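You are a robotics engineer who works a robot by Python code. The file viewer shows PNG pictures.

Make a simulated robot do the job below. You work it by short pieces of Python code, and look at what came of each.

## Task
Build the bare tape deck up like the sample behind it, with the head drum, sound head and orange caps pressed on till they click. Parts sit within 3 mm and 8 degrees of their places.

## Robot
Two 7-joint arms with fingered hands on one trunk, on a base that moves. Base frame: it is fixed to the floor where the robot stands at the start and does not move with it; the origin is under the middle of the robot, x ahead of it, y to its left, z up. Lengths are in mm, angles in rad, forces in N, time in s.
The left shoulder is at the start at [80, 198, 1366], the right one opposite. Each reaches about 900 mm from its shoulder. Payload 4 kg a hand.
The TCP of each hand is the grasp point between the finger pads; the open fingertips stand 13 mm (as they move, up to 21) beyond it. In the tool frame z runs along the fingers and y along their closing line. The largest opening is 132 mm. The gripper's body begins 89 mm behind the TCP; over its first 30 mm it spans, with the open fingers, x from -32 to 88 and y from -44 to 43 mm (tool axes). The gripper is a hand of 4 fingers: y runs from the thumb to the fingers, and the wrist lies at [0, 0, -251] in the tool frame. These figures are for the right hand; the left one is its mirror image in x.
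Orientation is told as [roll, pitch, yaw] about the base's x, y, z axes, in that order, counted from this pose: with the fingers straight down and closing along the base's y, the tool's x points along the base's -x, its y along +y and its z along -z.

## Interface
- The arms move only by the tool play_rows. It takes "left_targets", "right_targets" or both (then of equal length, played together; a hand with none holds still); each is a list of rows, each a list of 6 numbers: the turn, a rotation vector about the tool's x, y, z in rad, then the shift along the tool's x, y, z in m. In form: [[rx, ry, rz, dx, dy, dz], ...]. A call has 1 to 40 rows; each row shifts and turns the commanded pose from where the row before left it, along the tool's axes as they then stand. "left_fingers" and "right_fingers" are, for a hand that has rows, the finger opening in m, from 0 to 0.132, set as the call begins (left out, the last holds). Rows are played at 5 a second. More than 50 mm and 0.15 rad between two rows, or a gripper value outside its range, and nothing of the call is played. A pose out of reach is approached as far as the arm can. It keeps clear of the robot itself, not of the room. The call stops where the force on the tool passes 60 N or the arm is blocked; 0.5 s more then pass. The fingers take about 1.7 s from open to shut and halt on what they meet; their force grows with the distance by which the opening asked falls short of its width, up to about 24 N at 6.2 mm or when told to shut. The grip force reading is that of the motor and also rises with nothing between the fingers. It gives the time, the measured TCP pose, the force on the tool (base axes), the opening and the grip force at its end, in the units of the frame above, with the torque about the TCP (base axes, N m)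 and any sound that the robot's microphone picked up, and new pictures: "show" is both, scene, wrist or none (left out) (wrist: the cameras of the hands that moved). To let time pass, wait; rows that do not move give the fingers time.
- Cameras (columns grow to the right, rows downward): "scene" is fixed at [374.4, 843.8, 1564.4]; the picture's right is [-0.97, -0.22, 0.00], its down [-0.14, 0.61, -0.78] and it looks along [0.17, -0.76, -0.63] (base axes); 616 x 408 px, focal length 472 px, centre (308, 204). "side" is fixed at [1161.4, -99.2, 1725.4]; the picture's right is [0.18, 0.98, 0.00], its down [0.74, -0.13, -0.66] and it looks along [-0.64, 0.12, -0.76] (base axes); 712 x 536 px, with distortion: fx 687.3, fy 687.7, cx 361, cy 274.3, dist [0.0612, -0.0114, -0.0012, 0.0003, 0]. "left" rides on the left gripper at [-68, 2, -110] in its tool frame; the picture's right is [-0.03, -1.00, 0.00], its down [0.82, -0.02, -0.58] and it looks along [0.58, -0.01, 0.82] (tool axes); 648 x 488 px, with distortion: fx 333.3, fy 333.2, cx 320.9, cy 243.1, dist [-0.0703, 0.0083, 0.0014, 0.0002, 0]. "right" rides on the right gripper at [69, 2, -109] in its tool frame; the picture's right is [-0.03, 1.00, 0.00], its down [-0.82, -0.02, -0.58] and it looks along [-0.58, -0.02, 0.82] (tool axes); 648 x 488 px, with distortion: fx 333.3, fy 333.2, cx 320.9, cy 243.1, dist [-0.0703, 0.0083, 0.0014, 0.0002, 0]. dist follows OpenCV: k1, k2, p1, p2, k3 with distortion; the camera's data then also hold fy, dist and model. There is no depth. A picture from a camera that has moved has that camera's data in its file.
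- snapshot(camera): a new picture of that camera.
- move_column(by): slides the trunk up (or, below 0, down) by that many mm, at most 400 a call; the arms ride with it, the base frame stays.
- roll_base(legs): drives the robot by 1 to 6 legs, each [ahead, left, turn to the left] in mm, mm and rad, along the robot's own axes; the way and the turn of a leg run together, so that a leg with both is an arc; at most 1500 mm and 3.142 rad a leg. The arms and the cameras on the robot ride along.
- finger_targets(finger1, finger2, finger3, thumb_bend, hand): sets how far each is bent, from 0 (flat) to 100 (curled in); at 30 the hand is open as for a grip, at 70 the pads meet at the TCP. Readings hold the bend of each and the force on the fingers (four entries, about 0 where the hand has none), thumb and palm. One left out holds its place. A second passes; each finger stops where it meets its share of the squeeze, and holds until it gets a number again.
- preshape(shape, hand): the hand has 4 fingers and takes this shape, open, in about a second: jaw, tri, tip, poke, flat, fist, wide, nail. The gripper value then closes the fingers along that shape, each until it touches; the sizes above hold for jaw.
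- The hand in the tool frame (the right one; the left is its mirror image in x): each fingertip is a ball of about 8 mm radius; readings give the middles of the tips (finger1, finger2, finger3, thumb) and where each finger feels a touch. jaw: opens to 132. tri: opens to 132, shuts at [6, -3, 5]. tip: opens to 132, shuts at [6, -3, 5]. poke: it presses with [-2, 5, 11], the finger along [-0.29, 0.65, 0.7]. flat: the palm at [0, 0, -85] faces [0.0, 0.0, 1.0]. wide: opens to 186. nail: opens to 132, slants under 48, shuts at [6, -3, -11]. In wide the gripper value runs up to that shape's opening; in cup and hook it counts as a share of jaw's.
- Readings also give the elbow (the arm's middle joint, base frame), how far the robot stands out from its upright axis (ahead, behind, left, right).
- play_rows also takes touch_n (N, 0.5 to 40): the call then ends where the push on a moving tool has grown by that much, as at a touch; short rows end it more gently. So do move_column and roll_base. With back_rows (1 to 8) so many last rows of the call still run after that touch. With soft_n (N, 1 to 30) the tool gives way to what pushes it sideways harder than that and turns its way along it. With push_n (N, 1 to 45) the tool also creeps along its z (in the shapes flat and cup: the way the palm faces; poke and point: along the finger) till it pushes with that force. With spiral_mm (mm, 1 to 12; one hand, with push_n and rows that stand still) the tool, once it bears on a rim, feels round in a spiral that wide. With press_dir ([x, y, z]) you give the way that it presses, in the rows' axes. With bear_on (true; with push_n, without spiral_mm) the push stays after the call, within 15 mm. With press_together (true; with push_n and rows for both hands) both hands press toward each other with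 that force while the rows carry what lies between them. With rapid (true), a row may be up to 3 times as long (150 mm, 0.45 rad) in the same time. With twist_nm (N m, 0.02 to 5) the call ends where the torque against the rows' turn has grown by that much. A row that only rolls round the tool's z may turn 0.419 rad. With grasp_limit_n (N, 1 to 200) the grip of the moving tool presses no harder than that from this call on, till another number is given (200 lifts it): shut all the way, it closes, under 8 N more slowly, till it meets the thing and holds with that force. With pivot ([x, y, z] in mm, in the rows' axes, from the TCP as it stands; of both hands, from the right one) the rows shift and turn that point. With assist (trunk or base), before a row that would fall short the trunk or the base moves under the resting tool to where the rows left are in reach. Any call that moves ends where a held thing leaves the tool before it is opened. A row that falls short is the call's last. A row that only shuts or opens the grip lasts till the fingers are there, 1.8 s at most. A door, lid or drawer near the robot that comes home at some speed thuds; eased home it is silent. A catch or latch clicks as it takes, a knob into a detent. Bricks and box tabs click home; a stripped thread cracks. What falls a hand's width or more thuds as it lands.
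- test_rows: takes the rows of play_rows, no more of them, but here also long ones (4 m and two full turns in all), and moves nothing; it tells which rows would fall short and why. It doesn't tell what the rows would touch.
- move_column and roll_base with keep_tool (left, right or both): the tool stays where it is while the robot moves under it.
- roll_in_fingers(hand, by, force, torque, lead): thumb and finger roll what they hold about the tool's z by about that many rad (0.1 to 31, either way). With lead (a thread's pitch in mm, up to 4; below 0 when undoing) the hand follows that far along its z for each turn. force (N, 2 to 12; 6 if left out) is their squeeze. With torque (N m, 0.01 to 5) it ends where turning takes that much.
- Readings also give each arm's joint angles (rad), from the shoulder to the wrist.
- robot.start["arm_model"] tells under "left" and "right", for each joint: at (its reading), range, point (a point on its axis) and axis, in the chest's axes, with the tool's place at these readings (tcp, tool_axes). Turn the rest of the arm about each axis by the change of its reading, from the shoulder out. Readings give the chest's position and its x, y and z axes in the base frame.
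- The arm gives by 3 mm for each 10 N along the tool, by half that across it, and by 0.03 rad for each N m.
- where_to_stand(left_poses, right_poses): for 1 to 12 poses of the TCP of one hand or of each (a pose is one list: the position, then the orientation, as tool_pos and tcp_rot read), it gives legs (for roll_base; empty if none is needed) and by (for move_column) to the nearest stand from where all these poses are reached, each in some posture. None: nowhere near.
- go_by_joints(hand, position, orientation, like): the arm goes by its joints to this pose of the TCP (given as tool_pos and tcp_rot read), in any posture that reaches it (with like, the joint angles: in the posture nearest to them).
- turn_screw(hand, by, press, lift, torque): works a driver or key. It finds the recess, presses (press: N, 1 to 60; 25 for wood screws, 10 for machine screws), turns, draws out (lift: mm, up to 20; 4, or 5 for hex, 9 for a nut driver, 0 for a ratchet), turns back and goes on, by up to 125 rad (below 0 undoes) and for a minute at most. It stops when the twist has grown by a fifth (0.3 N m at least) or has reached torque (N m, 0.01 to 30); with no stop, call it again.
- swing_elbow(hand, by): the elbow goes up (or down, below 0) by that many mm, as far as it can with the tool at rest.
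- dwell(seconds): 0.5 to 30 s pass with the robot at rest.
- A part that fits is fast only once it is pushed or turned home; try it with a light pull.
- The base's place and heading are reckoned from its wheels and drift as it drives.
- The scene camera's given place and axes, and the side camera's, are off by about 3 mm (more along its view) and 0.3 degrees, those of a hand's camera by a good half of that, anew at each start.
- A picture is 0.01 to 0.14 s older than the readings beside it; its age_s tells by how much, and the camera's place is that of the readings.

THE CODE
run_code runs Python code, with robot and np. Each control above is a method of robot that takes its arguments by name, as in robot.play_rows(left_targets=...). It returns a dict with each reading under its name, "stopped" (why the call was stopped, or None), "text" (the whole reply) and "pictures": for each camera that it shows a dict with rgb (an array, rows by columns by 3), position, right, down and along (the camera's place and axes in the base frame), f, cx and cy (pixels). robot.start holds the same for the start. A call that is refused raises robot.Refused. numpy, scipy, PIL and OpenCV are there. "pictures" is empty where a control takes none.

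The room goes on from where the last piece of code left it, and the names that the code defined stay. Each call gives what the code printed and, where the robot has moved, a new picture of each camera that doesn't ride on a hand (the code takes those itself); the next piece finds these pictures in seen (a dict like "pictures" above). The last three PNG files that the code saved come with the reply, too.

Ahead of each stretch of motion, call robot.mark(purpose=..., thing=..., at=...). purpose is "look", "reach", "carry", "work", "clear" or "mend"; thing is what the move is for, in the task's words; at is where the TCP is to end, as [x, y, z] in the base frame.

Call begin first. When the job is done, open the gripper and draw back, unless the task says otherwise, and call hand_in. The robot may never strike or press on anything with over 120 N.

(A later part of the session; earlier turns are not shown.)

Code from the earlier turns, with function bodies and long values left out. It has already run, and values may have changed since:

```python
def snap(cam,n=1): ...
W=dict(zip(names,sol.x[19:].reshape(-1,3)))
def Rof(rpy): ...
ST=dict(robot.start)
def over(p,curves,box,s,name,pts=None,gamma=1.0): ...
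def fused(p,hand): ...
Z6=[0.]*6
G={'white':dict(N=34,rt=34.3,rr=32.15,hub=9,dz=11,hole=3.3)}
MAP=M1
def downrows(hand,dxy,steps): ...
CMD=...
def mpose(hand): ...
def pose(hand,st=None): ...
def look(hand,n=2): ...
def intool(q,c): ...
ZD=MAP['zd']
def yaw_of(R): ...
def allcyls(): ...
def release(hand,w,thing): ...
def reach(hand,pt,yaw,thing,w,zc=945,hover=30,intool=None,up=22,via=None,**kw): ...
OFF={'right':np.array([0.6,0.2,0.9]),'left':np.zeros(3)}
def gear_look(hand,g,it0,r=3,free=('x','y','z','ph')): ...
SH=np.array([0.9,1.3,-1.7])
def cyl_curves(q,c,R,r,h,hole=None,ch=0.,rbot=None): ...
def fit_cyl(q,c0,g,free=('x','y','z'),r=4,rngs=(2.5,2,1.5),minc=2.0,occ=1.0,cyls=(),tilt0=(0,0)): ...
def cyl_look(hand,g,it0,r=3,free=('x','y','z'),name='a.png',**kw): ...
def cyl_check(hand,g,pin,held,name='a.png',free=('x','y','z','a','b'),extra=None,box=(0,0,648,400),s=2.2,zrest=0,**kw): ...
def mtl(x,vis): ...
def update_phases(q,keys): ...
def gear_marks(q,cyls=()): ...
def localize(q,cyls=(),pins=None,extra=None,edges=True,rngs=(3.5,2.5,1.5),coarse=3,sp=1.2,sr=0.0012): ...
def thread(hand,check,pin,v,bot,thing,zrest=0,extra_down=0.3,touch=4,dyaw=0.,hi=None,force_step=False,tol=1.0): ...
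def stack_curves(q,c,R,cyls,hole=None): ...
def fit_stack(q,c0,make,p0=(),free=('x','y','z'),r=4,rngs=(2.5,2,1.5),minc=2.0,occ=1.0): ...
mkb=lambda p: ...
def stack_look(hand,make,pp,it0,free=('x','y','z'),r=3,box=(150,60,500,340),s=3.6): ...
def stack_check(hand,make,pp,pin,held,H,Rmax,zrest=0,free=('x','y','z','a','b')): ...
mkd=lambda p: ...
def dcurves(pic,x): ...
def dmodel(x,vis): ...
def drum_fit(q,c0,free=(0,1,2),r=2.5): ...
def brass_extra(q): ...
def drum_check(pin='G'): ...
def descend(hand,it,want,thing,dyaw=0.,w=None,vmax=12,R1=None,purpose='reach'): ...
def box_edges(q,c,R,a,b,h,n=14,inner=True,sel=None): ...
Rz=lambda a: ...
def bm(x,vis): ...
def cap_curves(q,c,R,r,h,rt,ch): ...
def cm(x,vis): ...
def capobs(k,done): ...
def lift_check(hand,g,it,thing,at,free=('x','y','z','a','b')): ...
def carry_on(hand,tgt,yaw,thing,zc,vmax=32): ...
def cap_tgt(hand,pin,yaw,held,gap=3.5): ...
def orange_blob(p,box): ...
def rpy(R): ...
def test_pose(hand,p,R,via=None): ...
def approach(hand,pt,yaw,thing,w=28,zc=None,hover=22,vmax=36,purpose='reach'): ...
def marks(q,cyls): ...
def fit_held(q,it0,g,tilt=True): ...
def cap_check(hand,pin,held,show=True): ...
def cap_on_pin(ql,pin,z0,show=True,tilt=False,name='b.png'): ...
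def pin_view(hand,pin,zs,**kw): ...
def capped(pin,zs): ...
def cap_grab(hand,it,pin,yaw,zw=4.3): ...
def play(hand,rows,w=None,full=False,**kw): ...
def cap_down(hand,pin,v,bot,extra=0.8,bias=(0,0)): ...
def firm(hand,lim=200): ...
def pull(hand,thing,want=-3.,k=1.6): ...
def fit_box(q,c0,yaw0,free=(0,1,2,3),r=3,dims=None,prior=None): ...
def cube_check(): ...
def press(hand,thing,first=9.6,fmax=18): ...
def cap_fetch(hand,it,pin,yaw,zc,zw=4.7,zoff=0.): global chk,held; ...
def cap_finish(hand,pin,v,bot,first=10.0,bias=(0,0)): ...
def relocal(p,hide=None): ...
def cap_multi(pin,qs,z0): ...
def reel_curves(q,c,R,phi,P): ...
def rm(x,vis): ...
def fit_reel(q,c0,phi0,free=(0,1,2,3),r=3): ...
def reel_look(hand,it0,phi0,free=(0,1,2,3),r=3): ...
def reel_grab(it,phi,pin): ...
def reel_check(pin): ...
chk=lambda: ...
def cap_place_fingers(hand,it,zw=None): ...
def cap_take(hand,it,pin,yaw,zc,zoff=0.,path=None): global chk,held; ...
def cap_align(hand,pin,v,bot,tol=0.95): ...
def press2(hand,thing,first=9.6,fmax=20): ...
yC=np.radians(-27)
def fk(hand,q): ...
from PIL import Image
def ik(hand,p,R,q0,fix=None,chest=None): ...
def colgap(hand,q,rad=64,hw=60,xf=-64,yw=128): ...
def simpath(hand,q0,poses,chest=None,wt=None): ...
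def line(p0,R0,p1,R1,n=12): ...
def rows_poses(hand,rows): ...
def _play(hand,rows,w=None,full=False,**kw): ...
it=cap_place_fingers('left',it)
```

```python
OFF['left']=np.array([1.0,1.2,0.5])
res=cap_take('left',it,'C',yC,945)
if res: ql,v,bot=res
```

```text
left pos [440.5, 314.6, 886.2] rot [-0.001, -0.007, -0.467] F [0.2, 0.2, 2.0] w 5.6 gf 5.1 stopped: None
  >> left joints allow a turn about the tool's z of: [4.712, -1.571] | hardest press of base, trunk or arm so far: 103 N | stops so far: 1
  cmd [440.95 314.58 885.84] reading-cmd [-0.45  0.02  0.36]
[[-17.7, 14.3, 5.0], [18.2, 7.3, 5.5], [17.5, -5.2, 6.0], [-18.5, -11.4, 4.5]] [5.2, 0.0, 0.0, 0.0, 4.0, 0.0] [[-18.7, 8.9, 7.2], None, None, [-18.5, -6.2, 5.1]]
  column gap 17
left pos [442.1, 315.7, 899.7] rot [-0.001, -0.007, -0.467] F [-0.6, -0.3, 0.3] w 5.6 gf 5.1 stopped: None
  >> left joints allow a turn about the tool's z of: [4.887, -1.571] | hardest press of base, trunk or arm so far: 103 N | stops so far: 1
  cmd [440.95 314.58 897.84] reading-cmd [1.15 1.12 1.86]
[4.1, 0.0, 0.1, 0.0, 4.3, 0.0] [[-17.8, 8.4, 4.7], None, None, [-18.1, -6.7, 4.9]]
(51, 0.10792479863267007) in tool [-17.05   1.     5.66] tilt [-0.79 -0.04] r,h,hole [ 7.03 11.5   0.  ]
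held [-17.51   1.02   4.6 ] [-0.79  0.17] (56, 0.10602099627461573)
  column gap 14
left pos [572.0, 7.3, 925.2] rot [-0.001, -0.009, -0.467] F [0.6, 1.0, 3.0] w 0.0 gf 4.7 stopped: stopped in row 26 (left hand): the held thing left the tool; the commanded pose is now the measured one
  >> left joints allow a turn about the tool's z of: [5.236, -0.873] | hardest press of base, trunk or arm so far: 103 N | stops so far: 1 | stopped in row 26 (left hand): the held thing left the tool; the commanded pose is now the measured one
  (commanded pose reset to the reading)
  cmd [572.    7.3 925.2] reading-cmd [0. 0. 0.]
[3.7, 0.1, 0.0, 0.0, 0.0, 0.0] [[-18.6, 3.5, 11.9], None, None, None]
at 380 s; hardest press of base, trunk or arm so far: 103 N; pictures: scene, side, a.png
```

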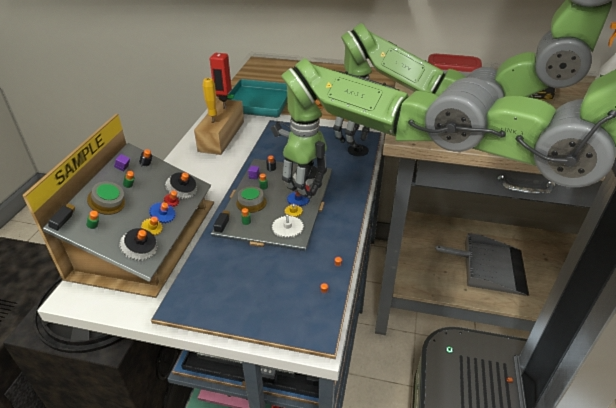

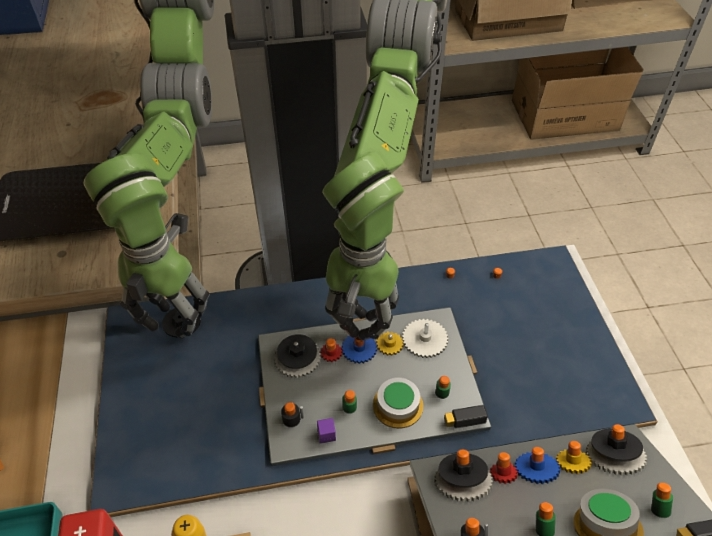

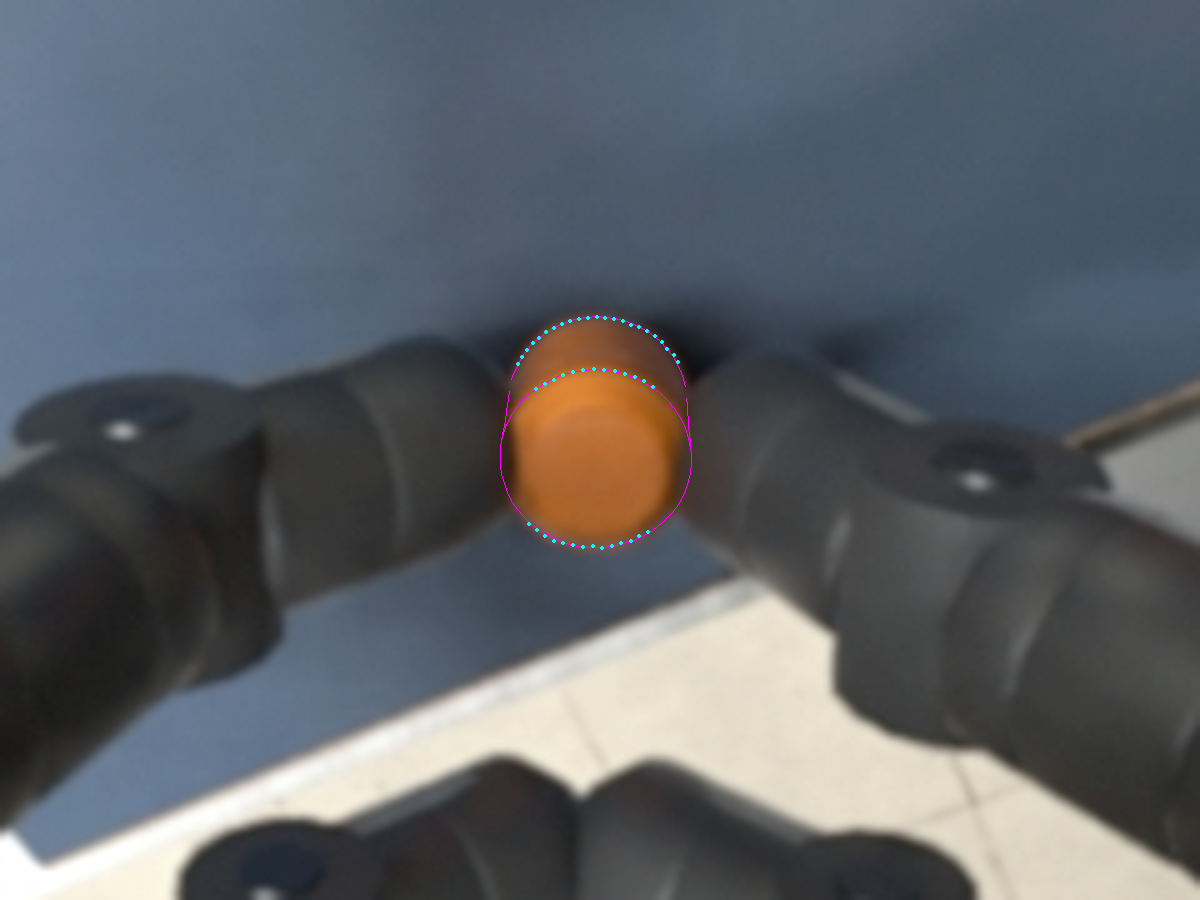

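```python
qa=fused(look('left',3),'left'); over(qa,[],(220,70,420,240),6,'b.png',gamma=0.6)
cy=allcyls(); ql=localize(qa,cy,extra=lambda q:marks(q,cy)); over(ql,ql['cs'],(0,0,648,400),2.2,'a.png',pts=ql['pts'])
print(ql['tp'],intool(ql,np.r_[MAP['xy']['C'],ZD+23]),ST['left_fingertips'])
sd=snap('side',3); Image.fromarray(np.clip(sd['rgb'],0,255).astype(np.uint8)).crop((310,305,410,375)).resize((1200,840),Image.BICUBIC).save('c.png')
```

```text
loc [0.36 1.19 0.43] [ 2.53 -0.49 -0.15] (412, 0.2608754402705547) {'A': [-0.11, -0.03, -0.05], 'B': [0.31, 0.1, -0.32], 'Bc': [-0.05, 0.12, 0.0], 'C': [0.2, -0.04, -0.02], 'D': [0.21, -0.1, 0.1], 'E': [-0.16, 0.0, 0.64], 'Fr': [-0.15, 0.12, 0.1], 'Gd': [0.02, -0.04, 0.0]}
[571.82   8.35 925.17] [-17.69   1.28  21.79] [[-17.8, 7.3, 5.2], [17.8, 7.4, 6.2], [18.4, -5.9, 6.1], [-18.4, -6.8, 6.3]]
at 380 s; hardest press of base, trunk or arm so far: 103 N; pictures: b.png, a.png, c.png
```

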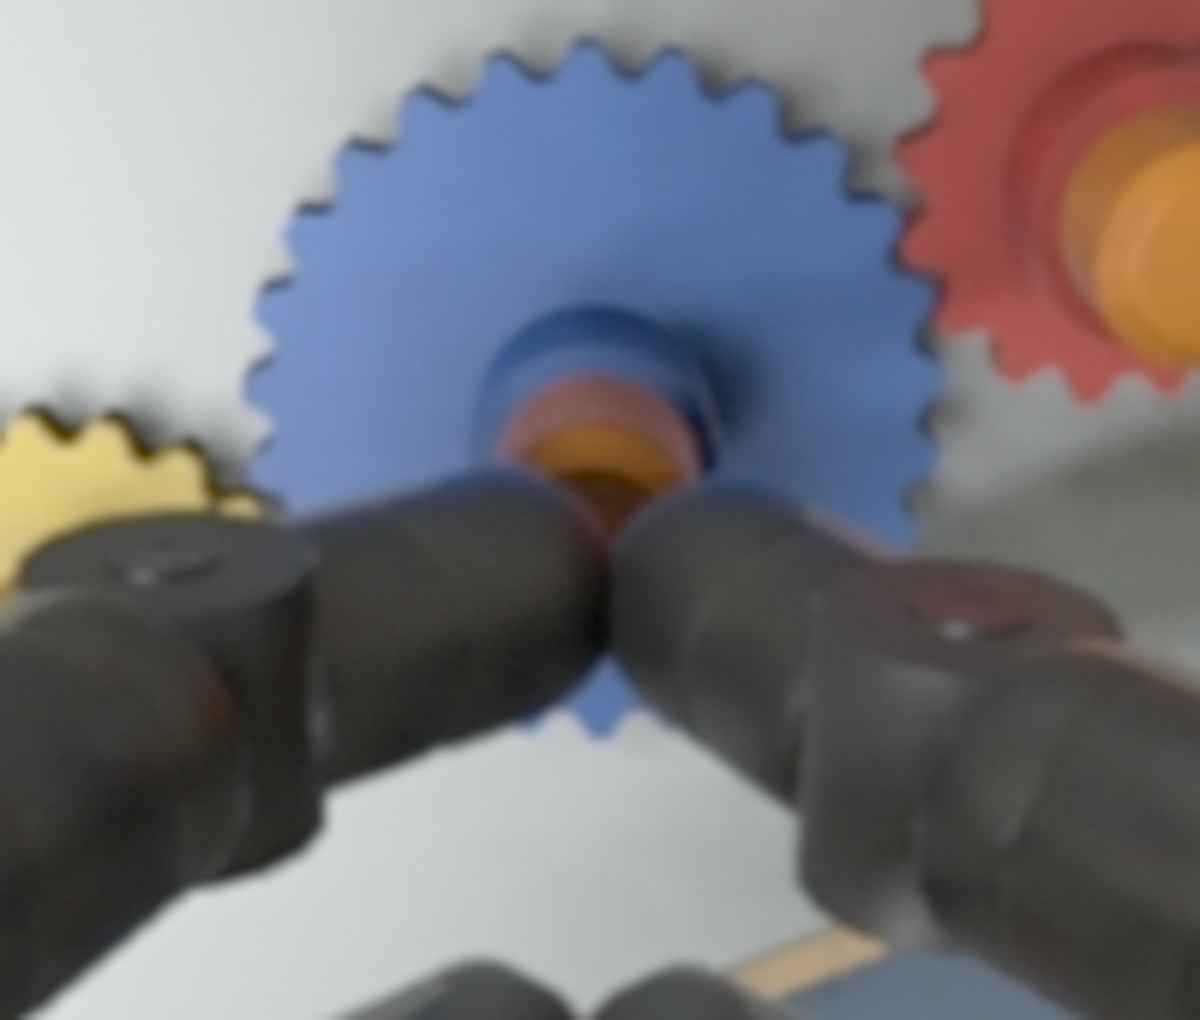

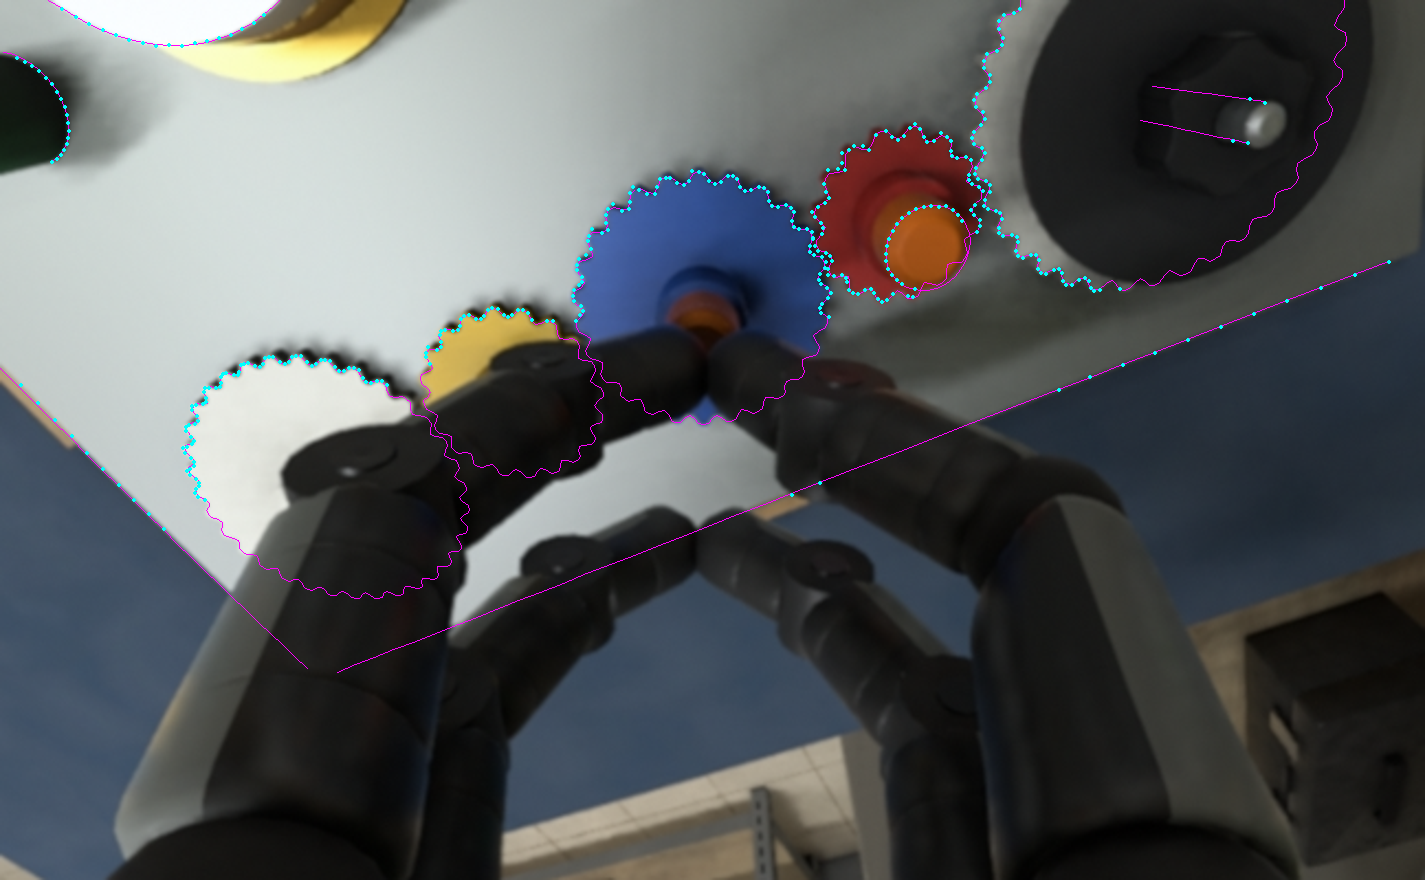

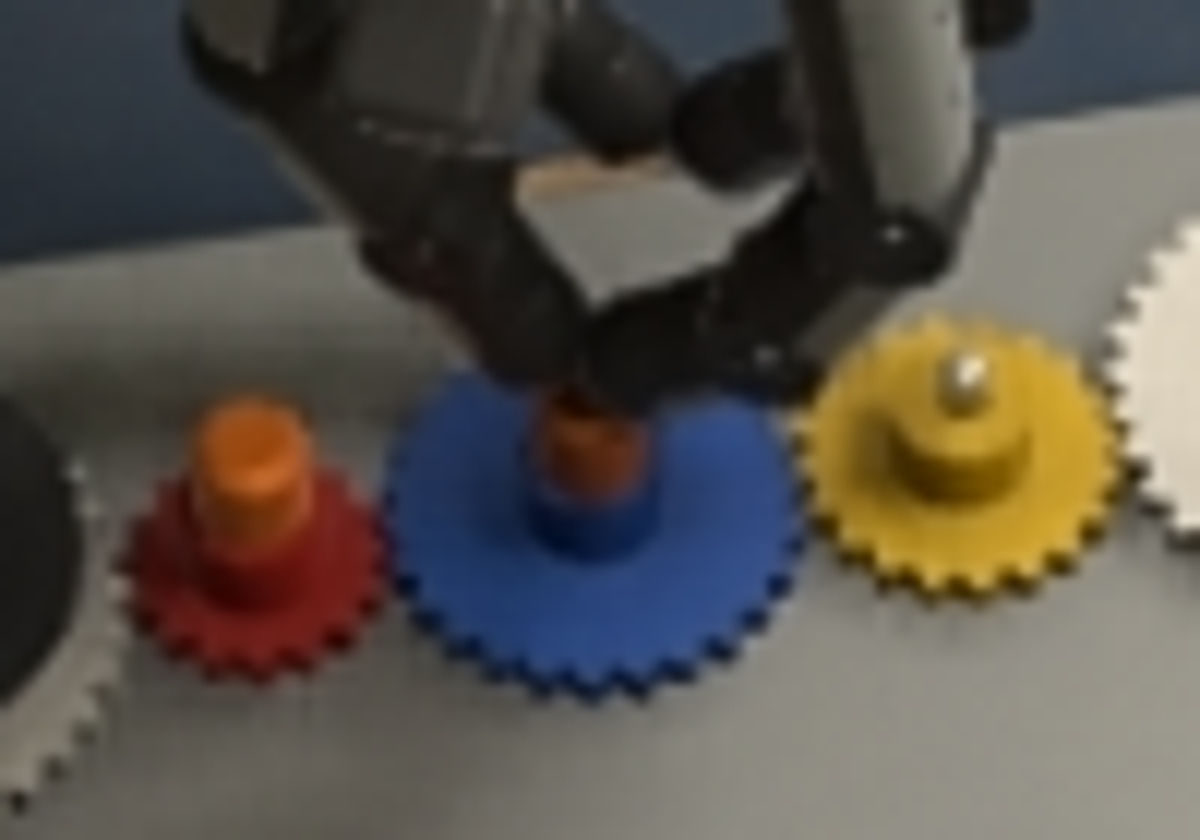

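```python
robot.mark(purpose='work',thing='orange cap',at=list(mpose('left')[0]+[0,0,-3]))
rows=[[0,0,0,0,0.0007,0],Z6]+downrows('left',[0,0],[1.8]*5)+[Z6]
r=play('left',rows,grasp_limit_n=200); print(ST['left_finger forces'],r.get('left_touch'),r.get('heard'),ST['left_fingertips'])
q=look('left'); over(fused(q,'left'),[],(230,90,410,250),6,'b.png',gamma=0.7)
```

```text
left pos [572.1, 7.5, 923.2] rot [0.0, -0.019, -0.468] F [-3.1, 3.1, 14.0] w 0.0 gf 8.6 stopped: None
  >> left joints allow a turn about the tool's z of: [5.236, -0.873] | heard: snap | hardest press of base, trunk or arm so far: 103 N | stops so far: 1
  cmd [572.32   7.93 916.2 ] reading-cmd [-0.22 -0.43  7.  ]
[0.1, 0.0, 0.1, 0.0, 0.1, 0.0] None snap [[-18.1, 3.7, 3.3], [17.9, 6.2, 5.8], [17.3, -5.0, 5.7], [-18.1, -6.1, 5.4]]
at 382 s; hardest press of base, trunk or arm so far: 103 N; pictures: scene, side, b.png
```

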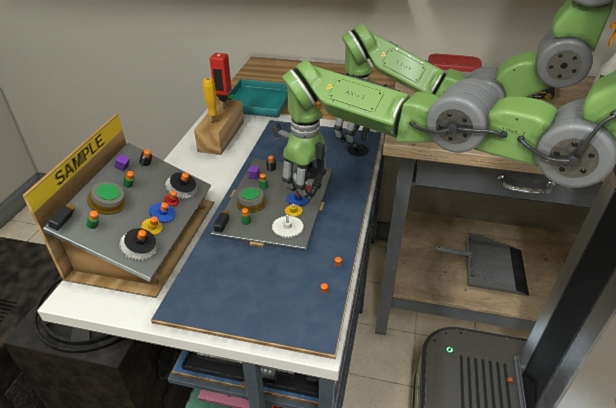

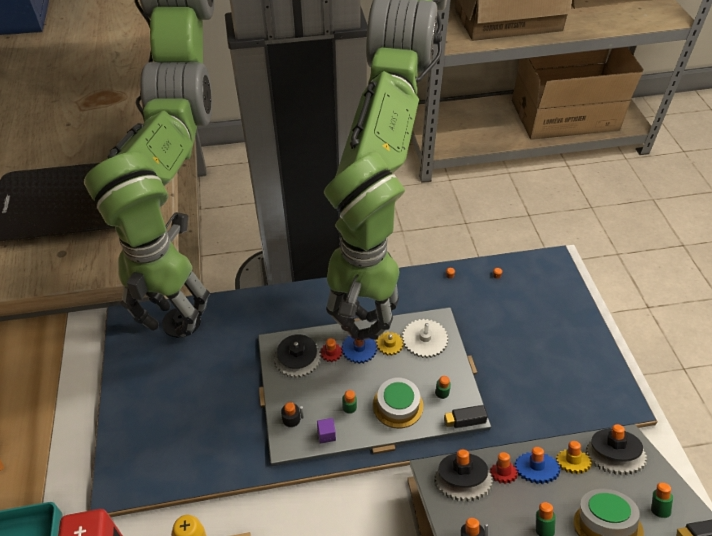

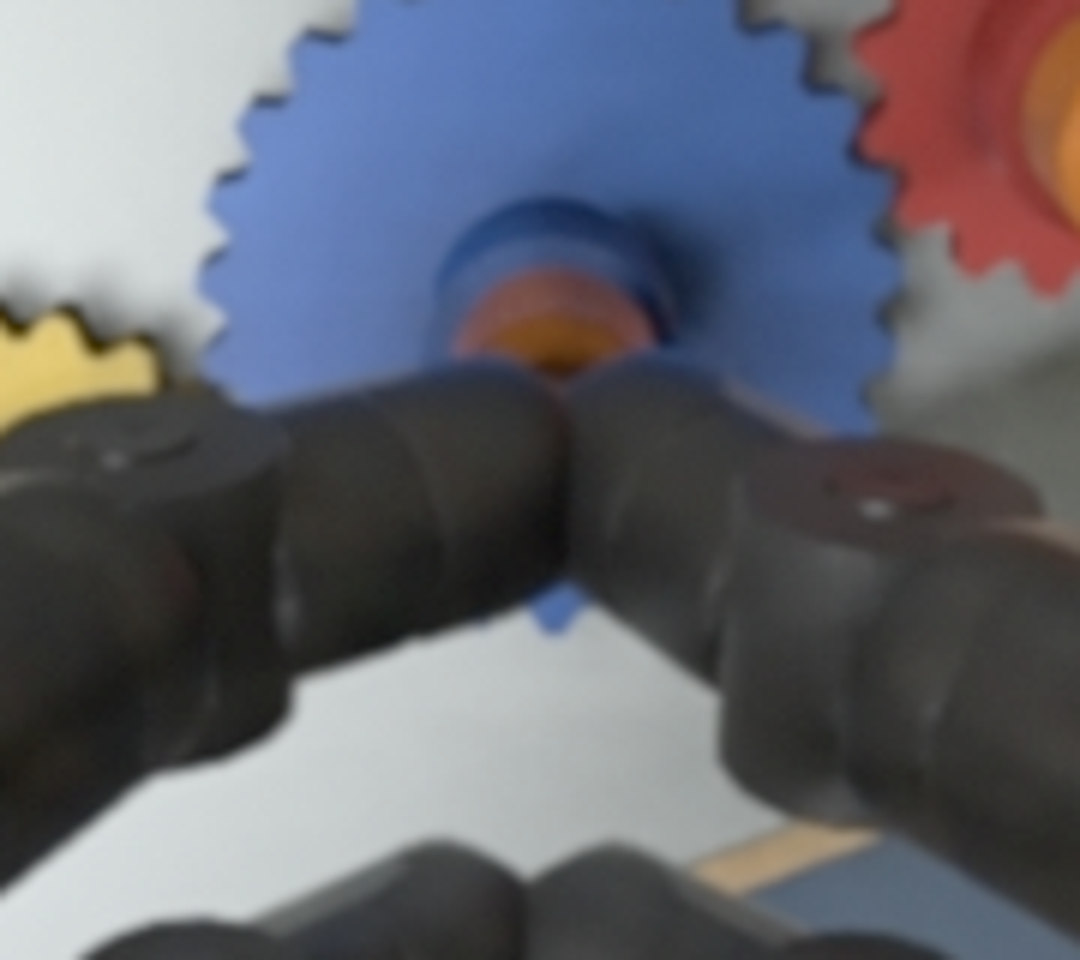

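```python
def tug(hand,thing='orange cap',first=1.5):
    robot.mark(purpose='work',thing=thing,at=list(mpose(hand)[0]+[0,0,1]))
    for i in range(4):
        d=first if i==0 else 0.6
        r=play(hand,[[0,0,0,0,0,-d/2000]]*2+[Z6]*2); mf=r.get(hand+'_mean force'); print(ST[hand+'_finger forces'],mf,r.get('heard'))
        if r.get('heard'): return False
        if mf[2]<-1.4: return True
    return False
def regrip_pull(hand,pin,up=10,down=14,w=20):
    sx=1 if hand=='right' else -1
    robot.mark(purpose='reach',thing='orange cap',at=list(pose(hand)[0]+[0,0,up-down]))
    play(hand,downrows(hand,[0,0],[-up/2]*2))
    r=play(hand,[Z6]+downrows(hand,[0,0],list(down*np.array([0.2,0.33,0.3,0.17]))),w=w); print(ST[hand+'_finger forces'],r.get(hand+'_touch'))
    q,v,it=cyl_look(hand,G['cap'],[17.7*sx,0,4.8],r=3,name='b.png')
    if not(abs(it[0]-17.7*sx)<1.5 and abs(it[1])<1.6 and it[2]<5.8): print('not centred'); return None
    robot.mark(purpose='work',thing='orange cap',at=list(mpose(hand)[0]+[0,0,1]))
    r=play(hand,[Z6]*5,w=0,grasp_limit_n=10); print(ST[hand+'_finger forces'],r.get(hand+'_touch'),r.get(hand+'_mean force'),r.get('heard'))
    if r.get('heard'): return False
    return tug(hand)
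ok=regrip_pull('left','C'); print(ok)
ql,x=pin_view('left','C',27.8,name='a.png')
```

```text
left pos [570.8, 8.7, 926.0] rot [0.001, -0.006, -0.467] F [0.4, 0.3, -0.2] w 0.0 gf 22.2 stopped: None
  >> left joints allow a turn about the tool's z of: [5.236, -0.873] | hardest press of base, trunk or arm so far: 103 N | stops so far: 1
  cmd [572.32   7.93 926.2 ] reading-cmd [-1.52  0.77 -0.2 ]
left pos [571.4, 8.2, 909.5] rot [0.0, -0.006, -0.468] F [0.4, -0.6, 0.0] w 18.7 gf 0.2 stopped: None
  >> left joints allow a turn about the tool's z of: [5.236, -0.873] | hardest press of base, trunk or arm so far: 103 N | stops so far: 1
  cmd [572.32   7.93 912.2 ] reading-cmd [-0.92  0.27 -2.7 ]
[0.0, 0.1, 0.0, 0.1, 0.0, 0.0] None
(102, 0.21667824705728653) in tool [-17.93   0.05   5.19] tilt [0. 0.] r,h,hole [ 7.03 11.5   0.  ]
left pos [571.2, 8.0, 909.5] rot [0.0, -0.005, -0.468] F [0.1, 0.4, 0.7] w 5.0 gf 10.0 stopped: None
  >> left joints allow a turn about the tool's z of: [5.236, -0.873] | hardest press of base, trunk or arm so far: 103 N | stops so far: 1
  cmd [572.32   7.93 912.2 ] reading-cmd [-1.12  0.07 -2.7 ]
[9.0, 0.0, 0.0, 0.0, 9.6, 0.1] [[-18.3, 7.2, 4.5], None, None, [-17.7, -6.5, 5.1]] [-0.08, -0.26, 0.17] None
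left pos [571.8, 8.0, 912.2] rot [0.0, -0.002, -0.468] F [-0.8, -0.2, -1.8] w 4.9 gf 9.8 stopped: None
  >> left joints allow a turn about the tool's z of: [5.236, -0.873] | hardest press of base, trunk or arm so far: 103 N | stops so far: 1
  cmd [572.3    7.93 913.7 ] reading-cmd [-0.5   0.07 -1.5 ]
[8.6, 0.0, 0.0, 0.0, 8.9, 0.1] [-0.3, -0.79, -1.55] None
True
loc [0.25 2.16 0.12] [ 1.97 -0.47  0.39] (379, 0.2690152018143824) {'A': [-0.14, -0.01, 0.01], 'B': [0.26, 0.11, 0.09], 'Bc': [-0.03, 0.16, 0.0], 'C': [0.16, -0.09, 0.19], 'D': [0.11, -0.08, 0.39], 'E': [-0.23, 0.03, 0.1], 'Gd': [-0.01, -0.02, 0.0]}
tool [571.41   9.8  912.03] tool-cmd [-0.9   1.86 -1.67]
cap shoulder over deck 27.50 bottom 16.00 dxy [-0.07  0.13] tilt [-0.27  0.09] (60, 0.2488405523326357) in tool [-18.77   0.27   4.02]
at 390 s; hardest press of base, trunk or arm so far: 103 N; pictures: scene, side, b.png, a.png
```

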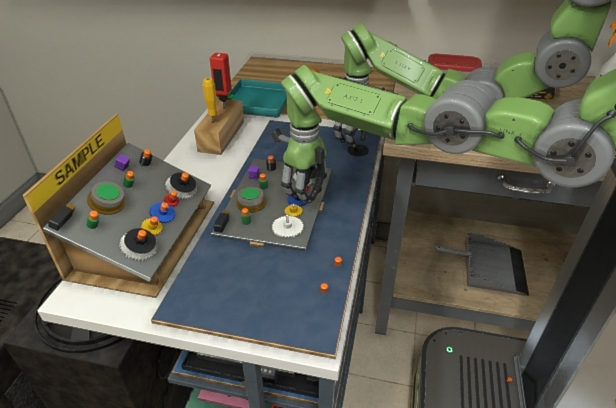

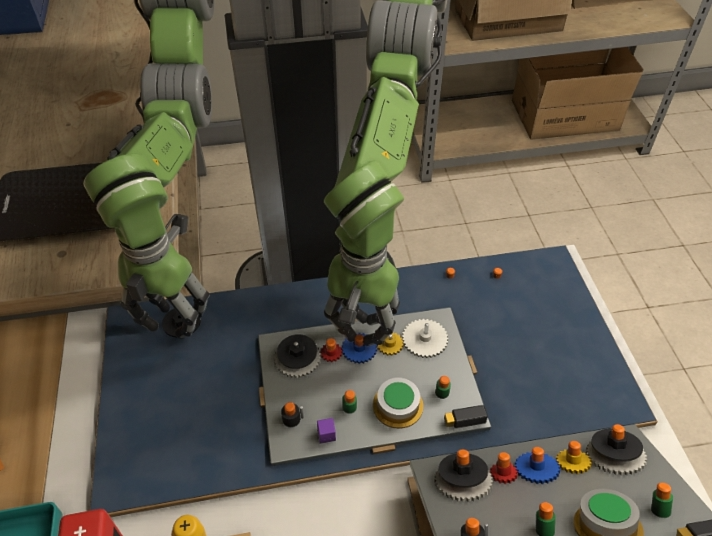

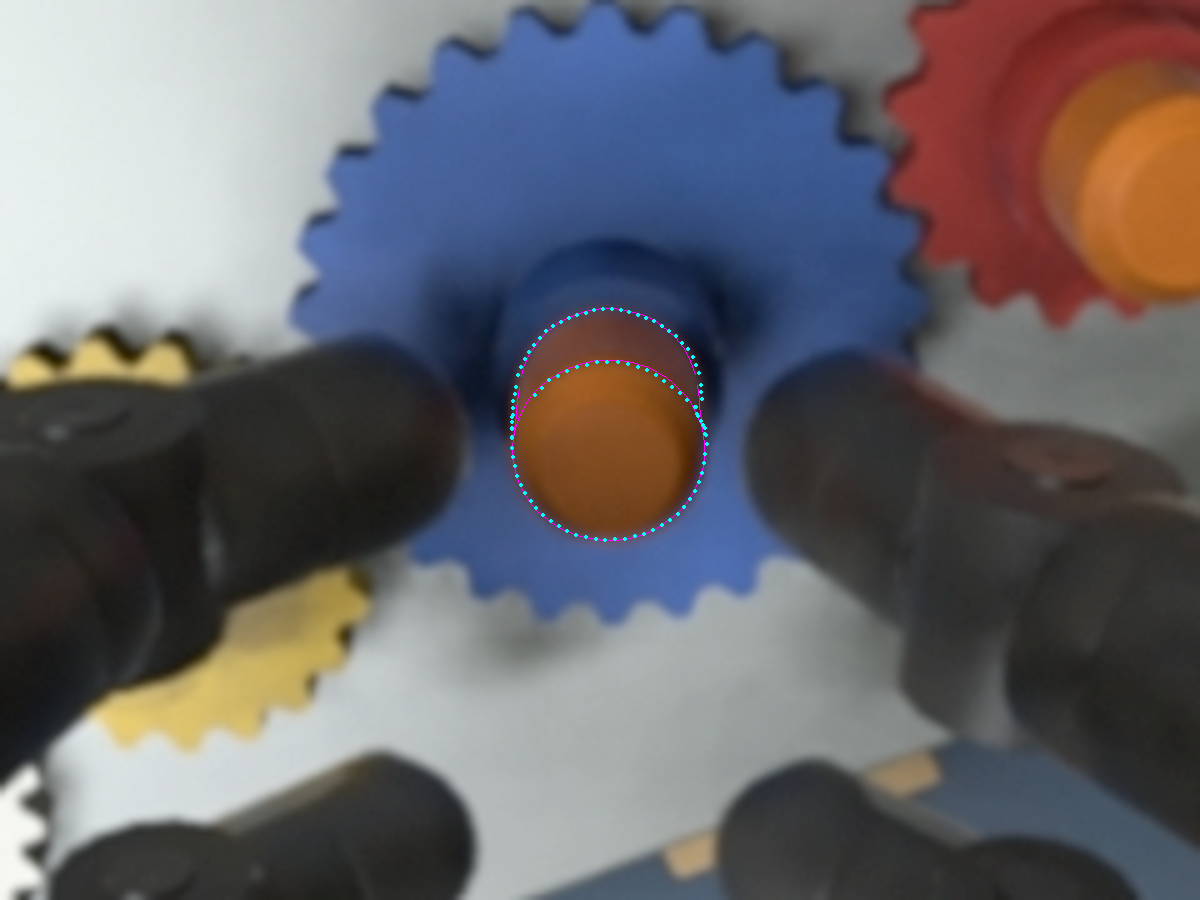

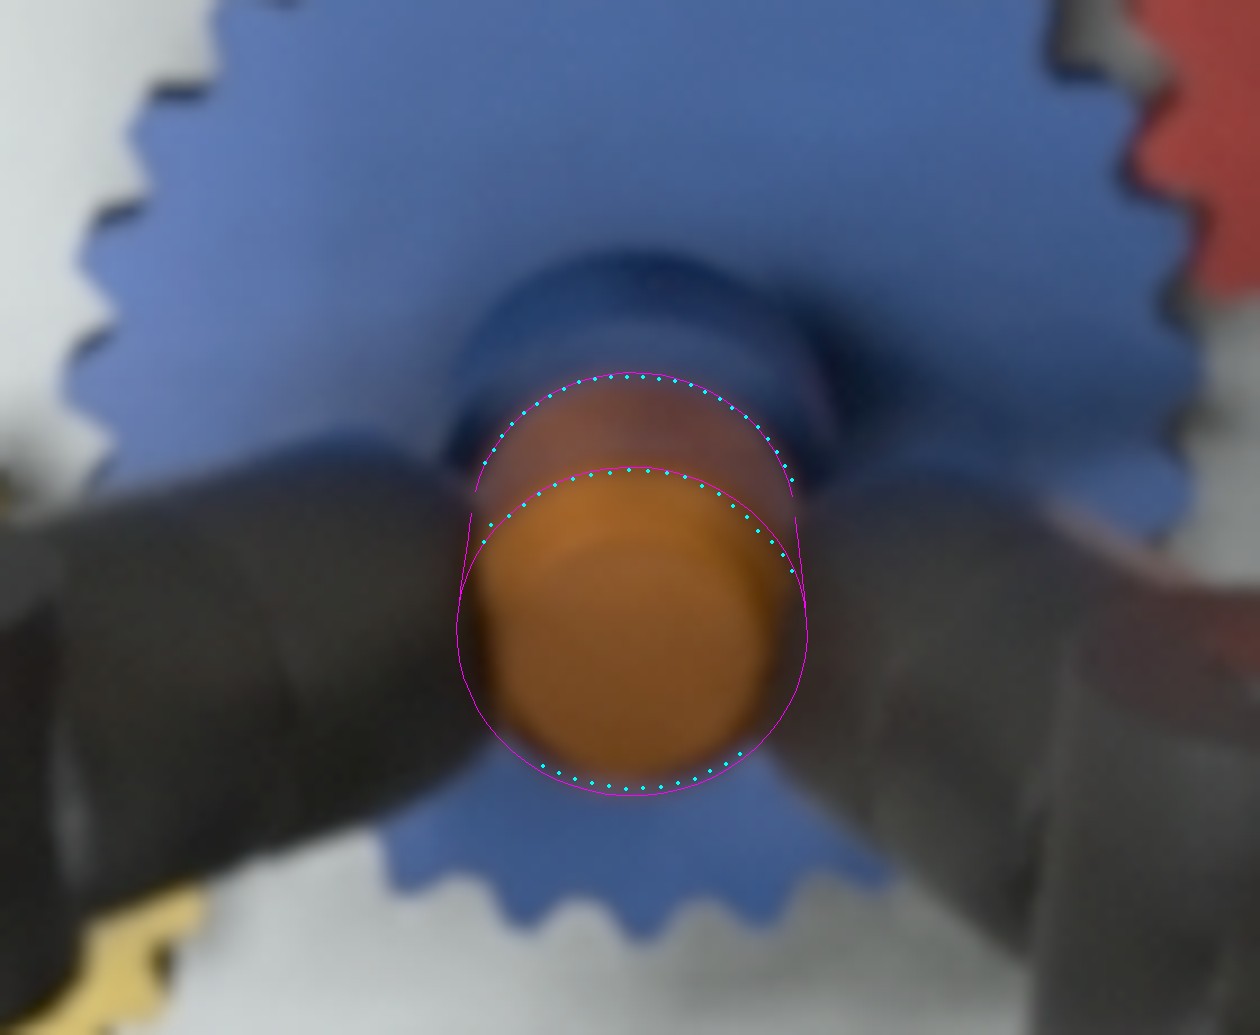

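```python
capped('C',27.6); yD=np.radians(-23)
release('left',20,'orange cap')
r=reach('left',W['cap6']+SH-[0.5,1.5,0],yD,'orange cap',w=23,zc=948,hover=20,intool=[-17.5,-0.2,4.8],up=20,vmax=38); print(r.get('heard'))
q,v,it=cyl_look('left',G['cap'],[-17.5,-0.2,24.8],r=6)
```

```text
left pos [571.7, 8.1, 912.6] rot [0.0, -0.004, -0.468] F [-0.4, -0.7, -0.7] w 20.7 gf 0.0 stopped: None
  >> left joints allow a turn about the tool's z of: [5.236, -0.873] | hardest press of base, trunk or arm so far: 103 N | stops so far: 1
  cmd [572.3    7.93 913.7 ] reading-cmd [-0.6   0.17 -1.1 ]
  column gap 13
left pos [461.4, 254.8, 908.0] rot [0.003, 0.006, -0.408] F [0.4, 0.9, 0.3] w 23.5 gf 0.0 stopped: None
  >> left joints allow a turn about the tool's z of: [5.236, -1.222] | hardest press of base, trunk or arm so far: 103 N | stops so far: 1
  cmd [460.98 254.01 906.95] reading-cmd [0.42 0.79 1.05]
None
(99, 0.15268880024661435) in tool [-17.35   1.04  27.38] tilt [0. 0.] r,h,hole [ 7.03 11.5   0.  ]
at 396 s; hardest press of base, trunk or arm so far: 103 N; pictures: scene, side, a.png
```

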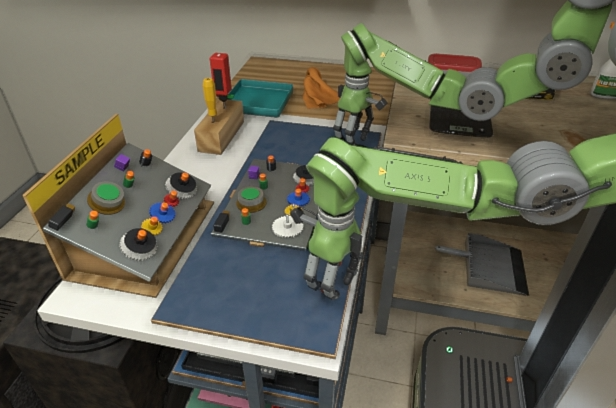

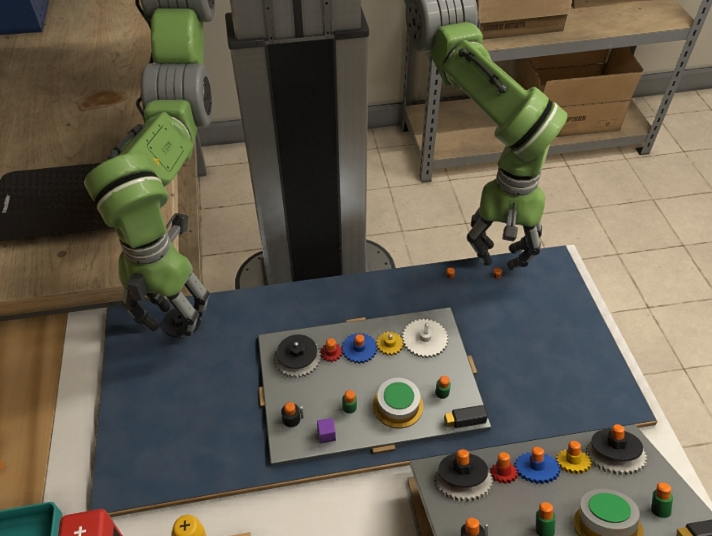

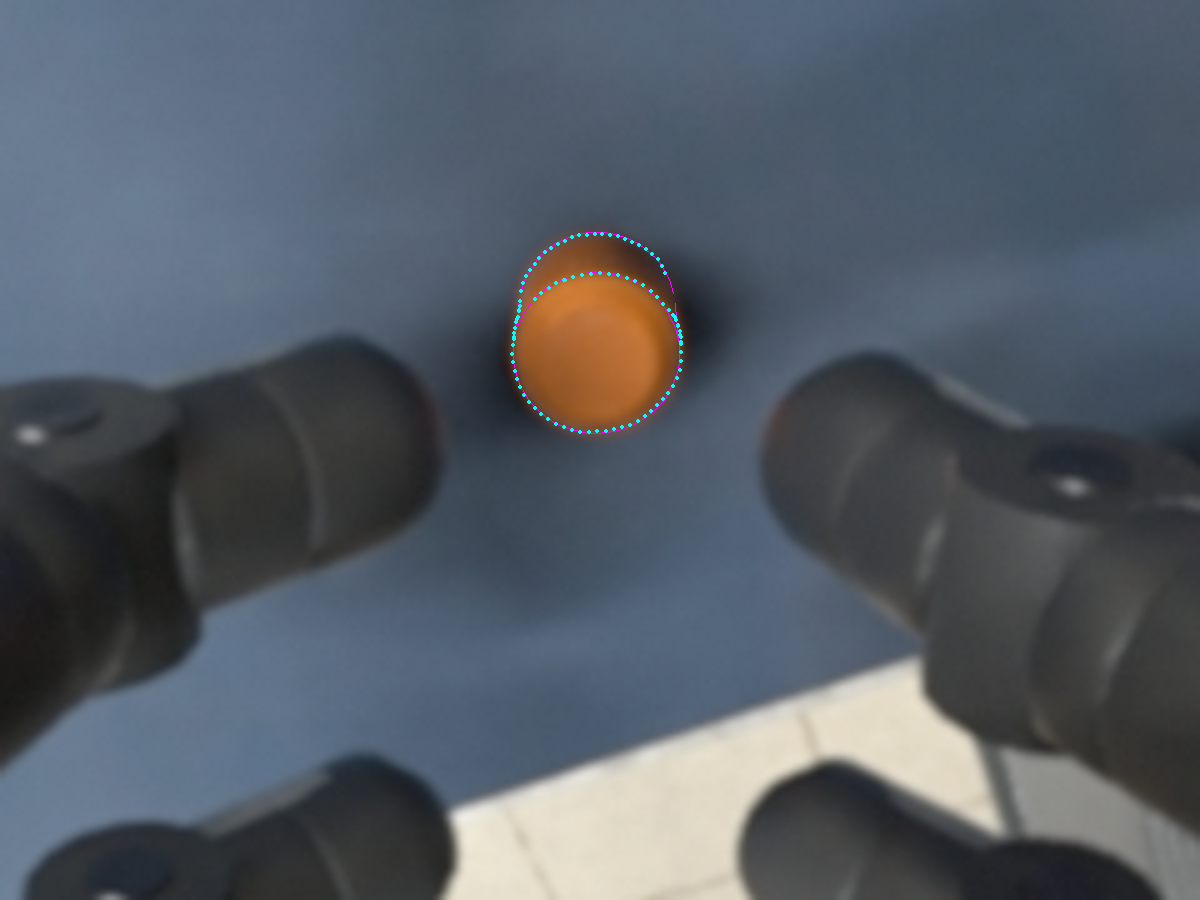

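```python
descend('left',it,[-17.6,0.0,3.8],'orange cap',w=23)
q,v,it=cyl_look('left',G['cap'],[-17.5,0,5],r=3); print(ST['left_contact_force'],ST['left_finger forces'],ST['left_fingertips'])
```

```text
column gap 17
left pos [461.9, 255.4, 886.1] rot [0.001, 0.004, -0.408] F [-0.8, 1.0, 6.1] w 24.1 gf 0.1 stopped: None
  >> left joints allow a turn about the tool's z of: [5.061, -1.396] | hardest press of base, trunk or arm so far: 103 N | stops so far: 1
  cmd [461.16 255.07 883.37] reading-cmd [0.74 0.33 2.73]
(104, 0.1654248390312037) in tool [-17.96   0.58   4.76] tilt [0. 0.] r,h,hole [ 7.03 11.5   0.  ]
[-0.8, 1.0, 6.1] [0.8, 0.0, 4.1, 0.1, 0.9, 0.1] [[-18.0, 19.7, 4.4], [18.0, 19.7, 6.2], [18.4, -19.0, 5.7], [-17.9, -19.6, 4.9]]
at 397 s; hardest press of base, trunk or arm so far: 103 N; pictures: scene, side, a.png
```

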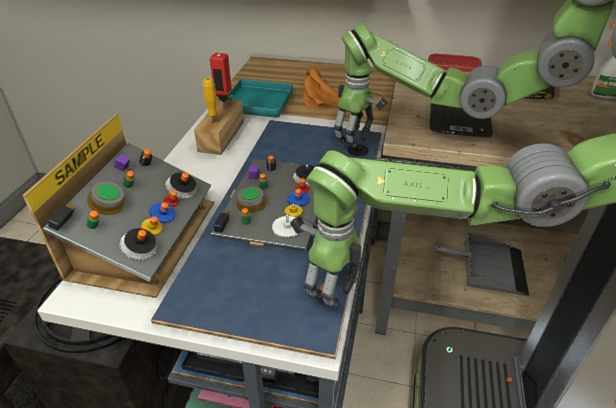

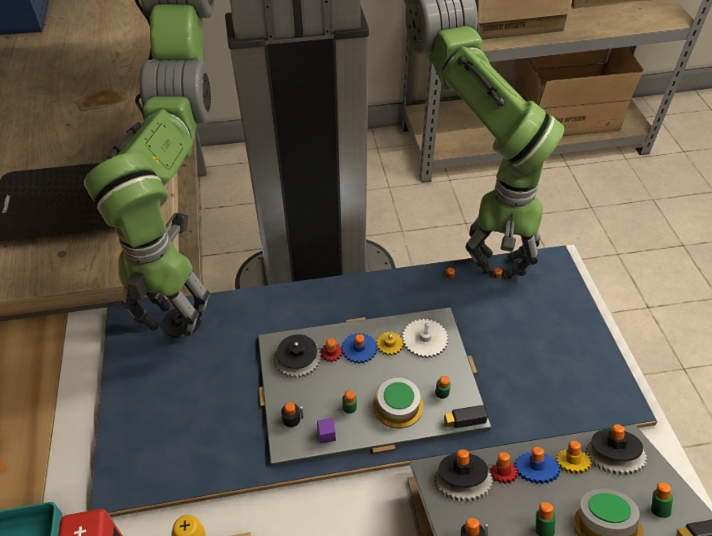

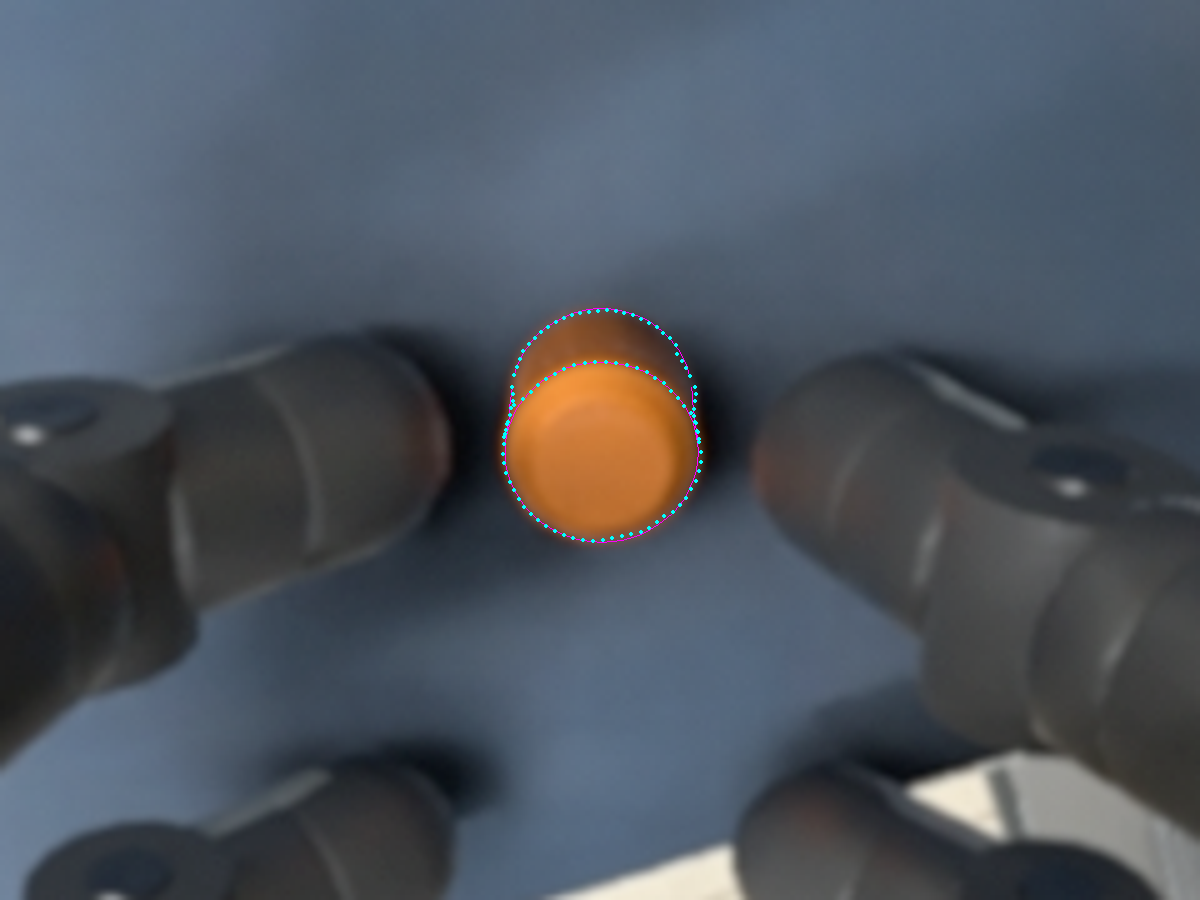

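```python
r=play('left',[Z6]*5,w=0,grasp_limit_n=6); ff=ST['left_finger forces']; print(ST['left_fingertips'],ff,r.get('left_touch'))
q,v,it=cyl_look('left',G['cap'],[-17.8,0.5,4.7],r=1.5,free=('x','y','z','a','b'))
r=play('left',[[0,0,0,0,0,0.0012]]*2+[Z6]); ff=ST['left_finger forces']; print(ST['left_fingertips'],ff,r.get('left_touch'))
q,v,it=cyl_look('left',G['cap'],[-17.8,0.5,4.7],r=1.5,free=('x','y','z','a','b'))
```

```text
left pos [460.3, 254.4, 886.4] rot [-0.005, 0.006, -0.406] F [-3.7, -3.6, 8.5] w 9.7 gf 0.0 stopped: None
  >> left joints allow a turn about the tool's z of: [5.061, -1.396] | hardest press of base, trunk or arm so far: 103 N | stops so far: 1
  cmd [461.16 255.07 883.37] reading-cmd [-0.86 -0.67  3.03]
[[-18.1, 16.7, 4.6], [18.4, 5.8, 5.1], [17.9, -17.6, 6.2], [-18.2, -14.4, 5.6]] [0.1, 0.0, 8.7, 0.0, 0.0, 0.0] [None, None, [15.3, -15.5, 14.9], None]
(77, 0.11996248815955868) in tool [-17.92   1.52   5.59] tilt [0.45 0.3 ] r,h,hole [ 7.03 11.5   0.  ]
left pos [460.8, 253.8, 884.9] rot [-0.004, -0.001, -0.41] F [-2.5, -2.6, 10.2] w 8.3 gf 6.0 stopped: None
  >> left joints allow a turn about the tool's z of: [4.887, -1.396] | hardest press of base, trunk or arm so far: 103 N | stops so far: 1
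  cmd [461.16 255.07 880.97] reading-cmd [-0.36 -1.27  3.93]
[[-17.5, 14.0, 4.1], [18.0, -1.1, 2.9], [17.5, -12.4, 4.4], [-18.2, -12.3, 4.5]] [4.2, 0.0, 0.0, 0.1, 10.9, 0.0] [[-19.2, 7.6, 3.8], None, None, [-20.2, -10.9, 9.2]]
(51, 0.09180505667945685) in tool [-18.09   1.     4.53] tilt [ 1.06 -0.2 ] r,h,hole [ 7.03 11.5   0.  ]
at 399 s; hardest press of base, trunk or arm so far: 103 N; pictures: scene, side, a.png
```

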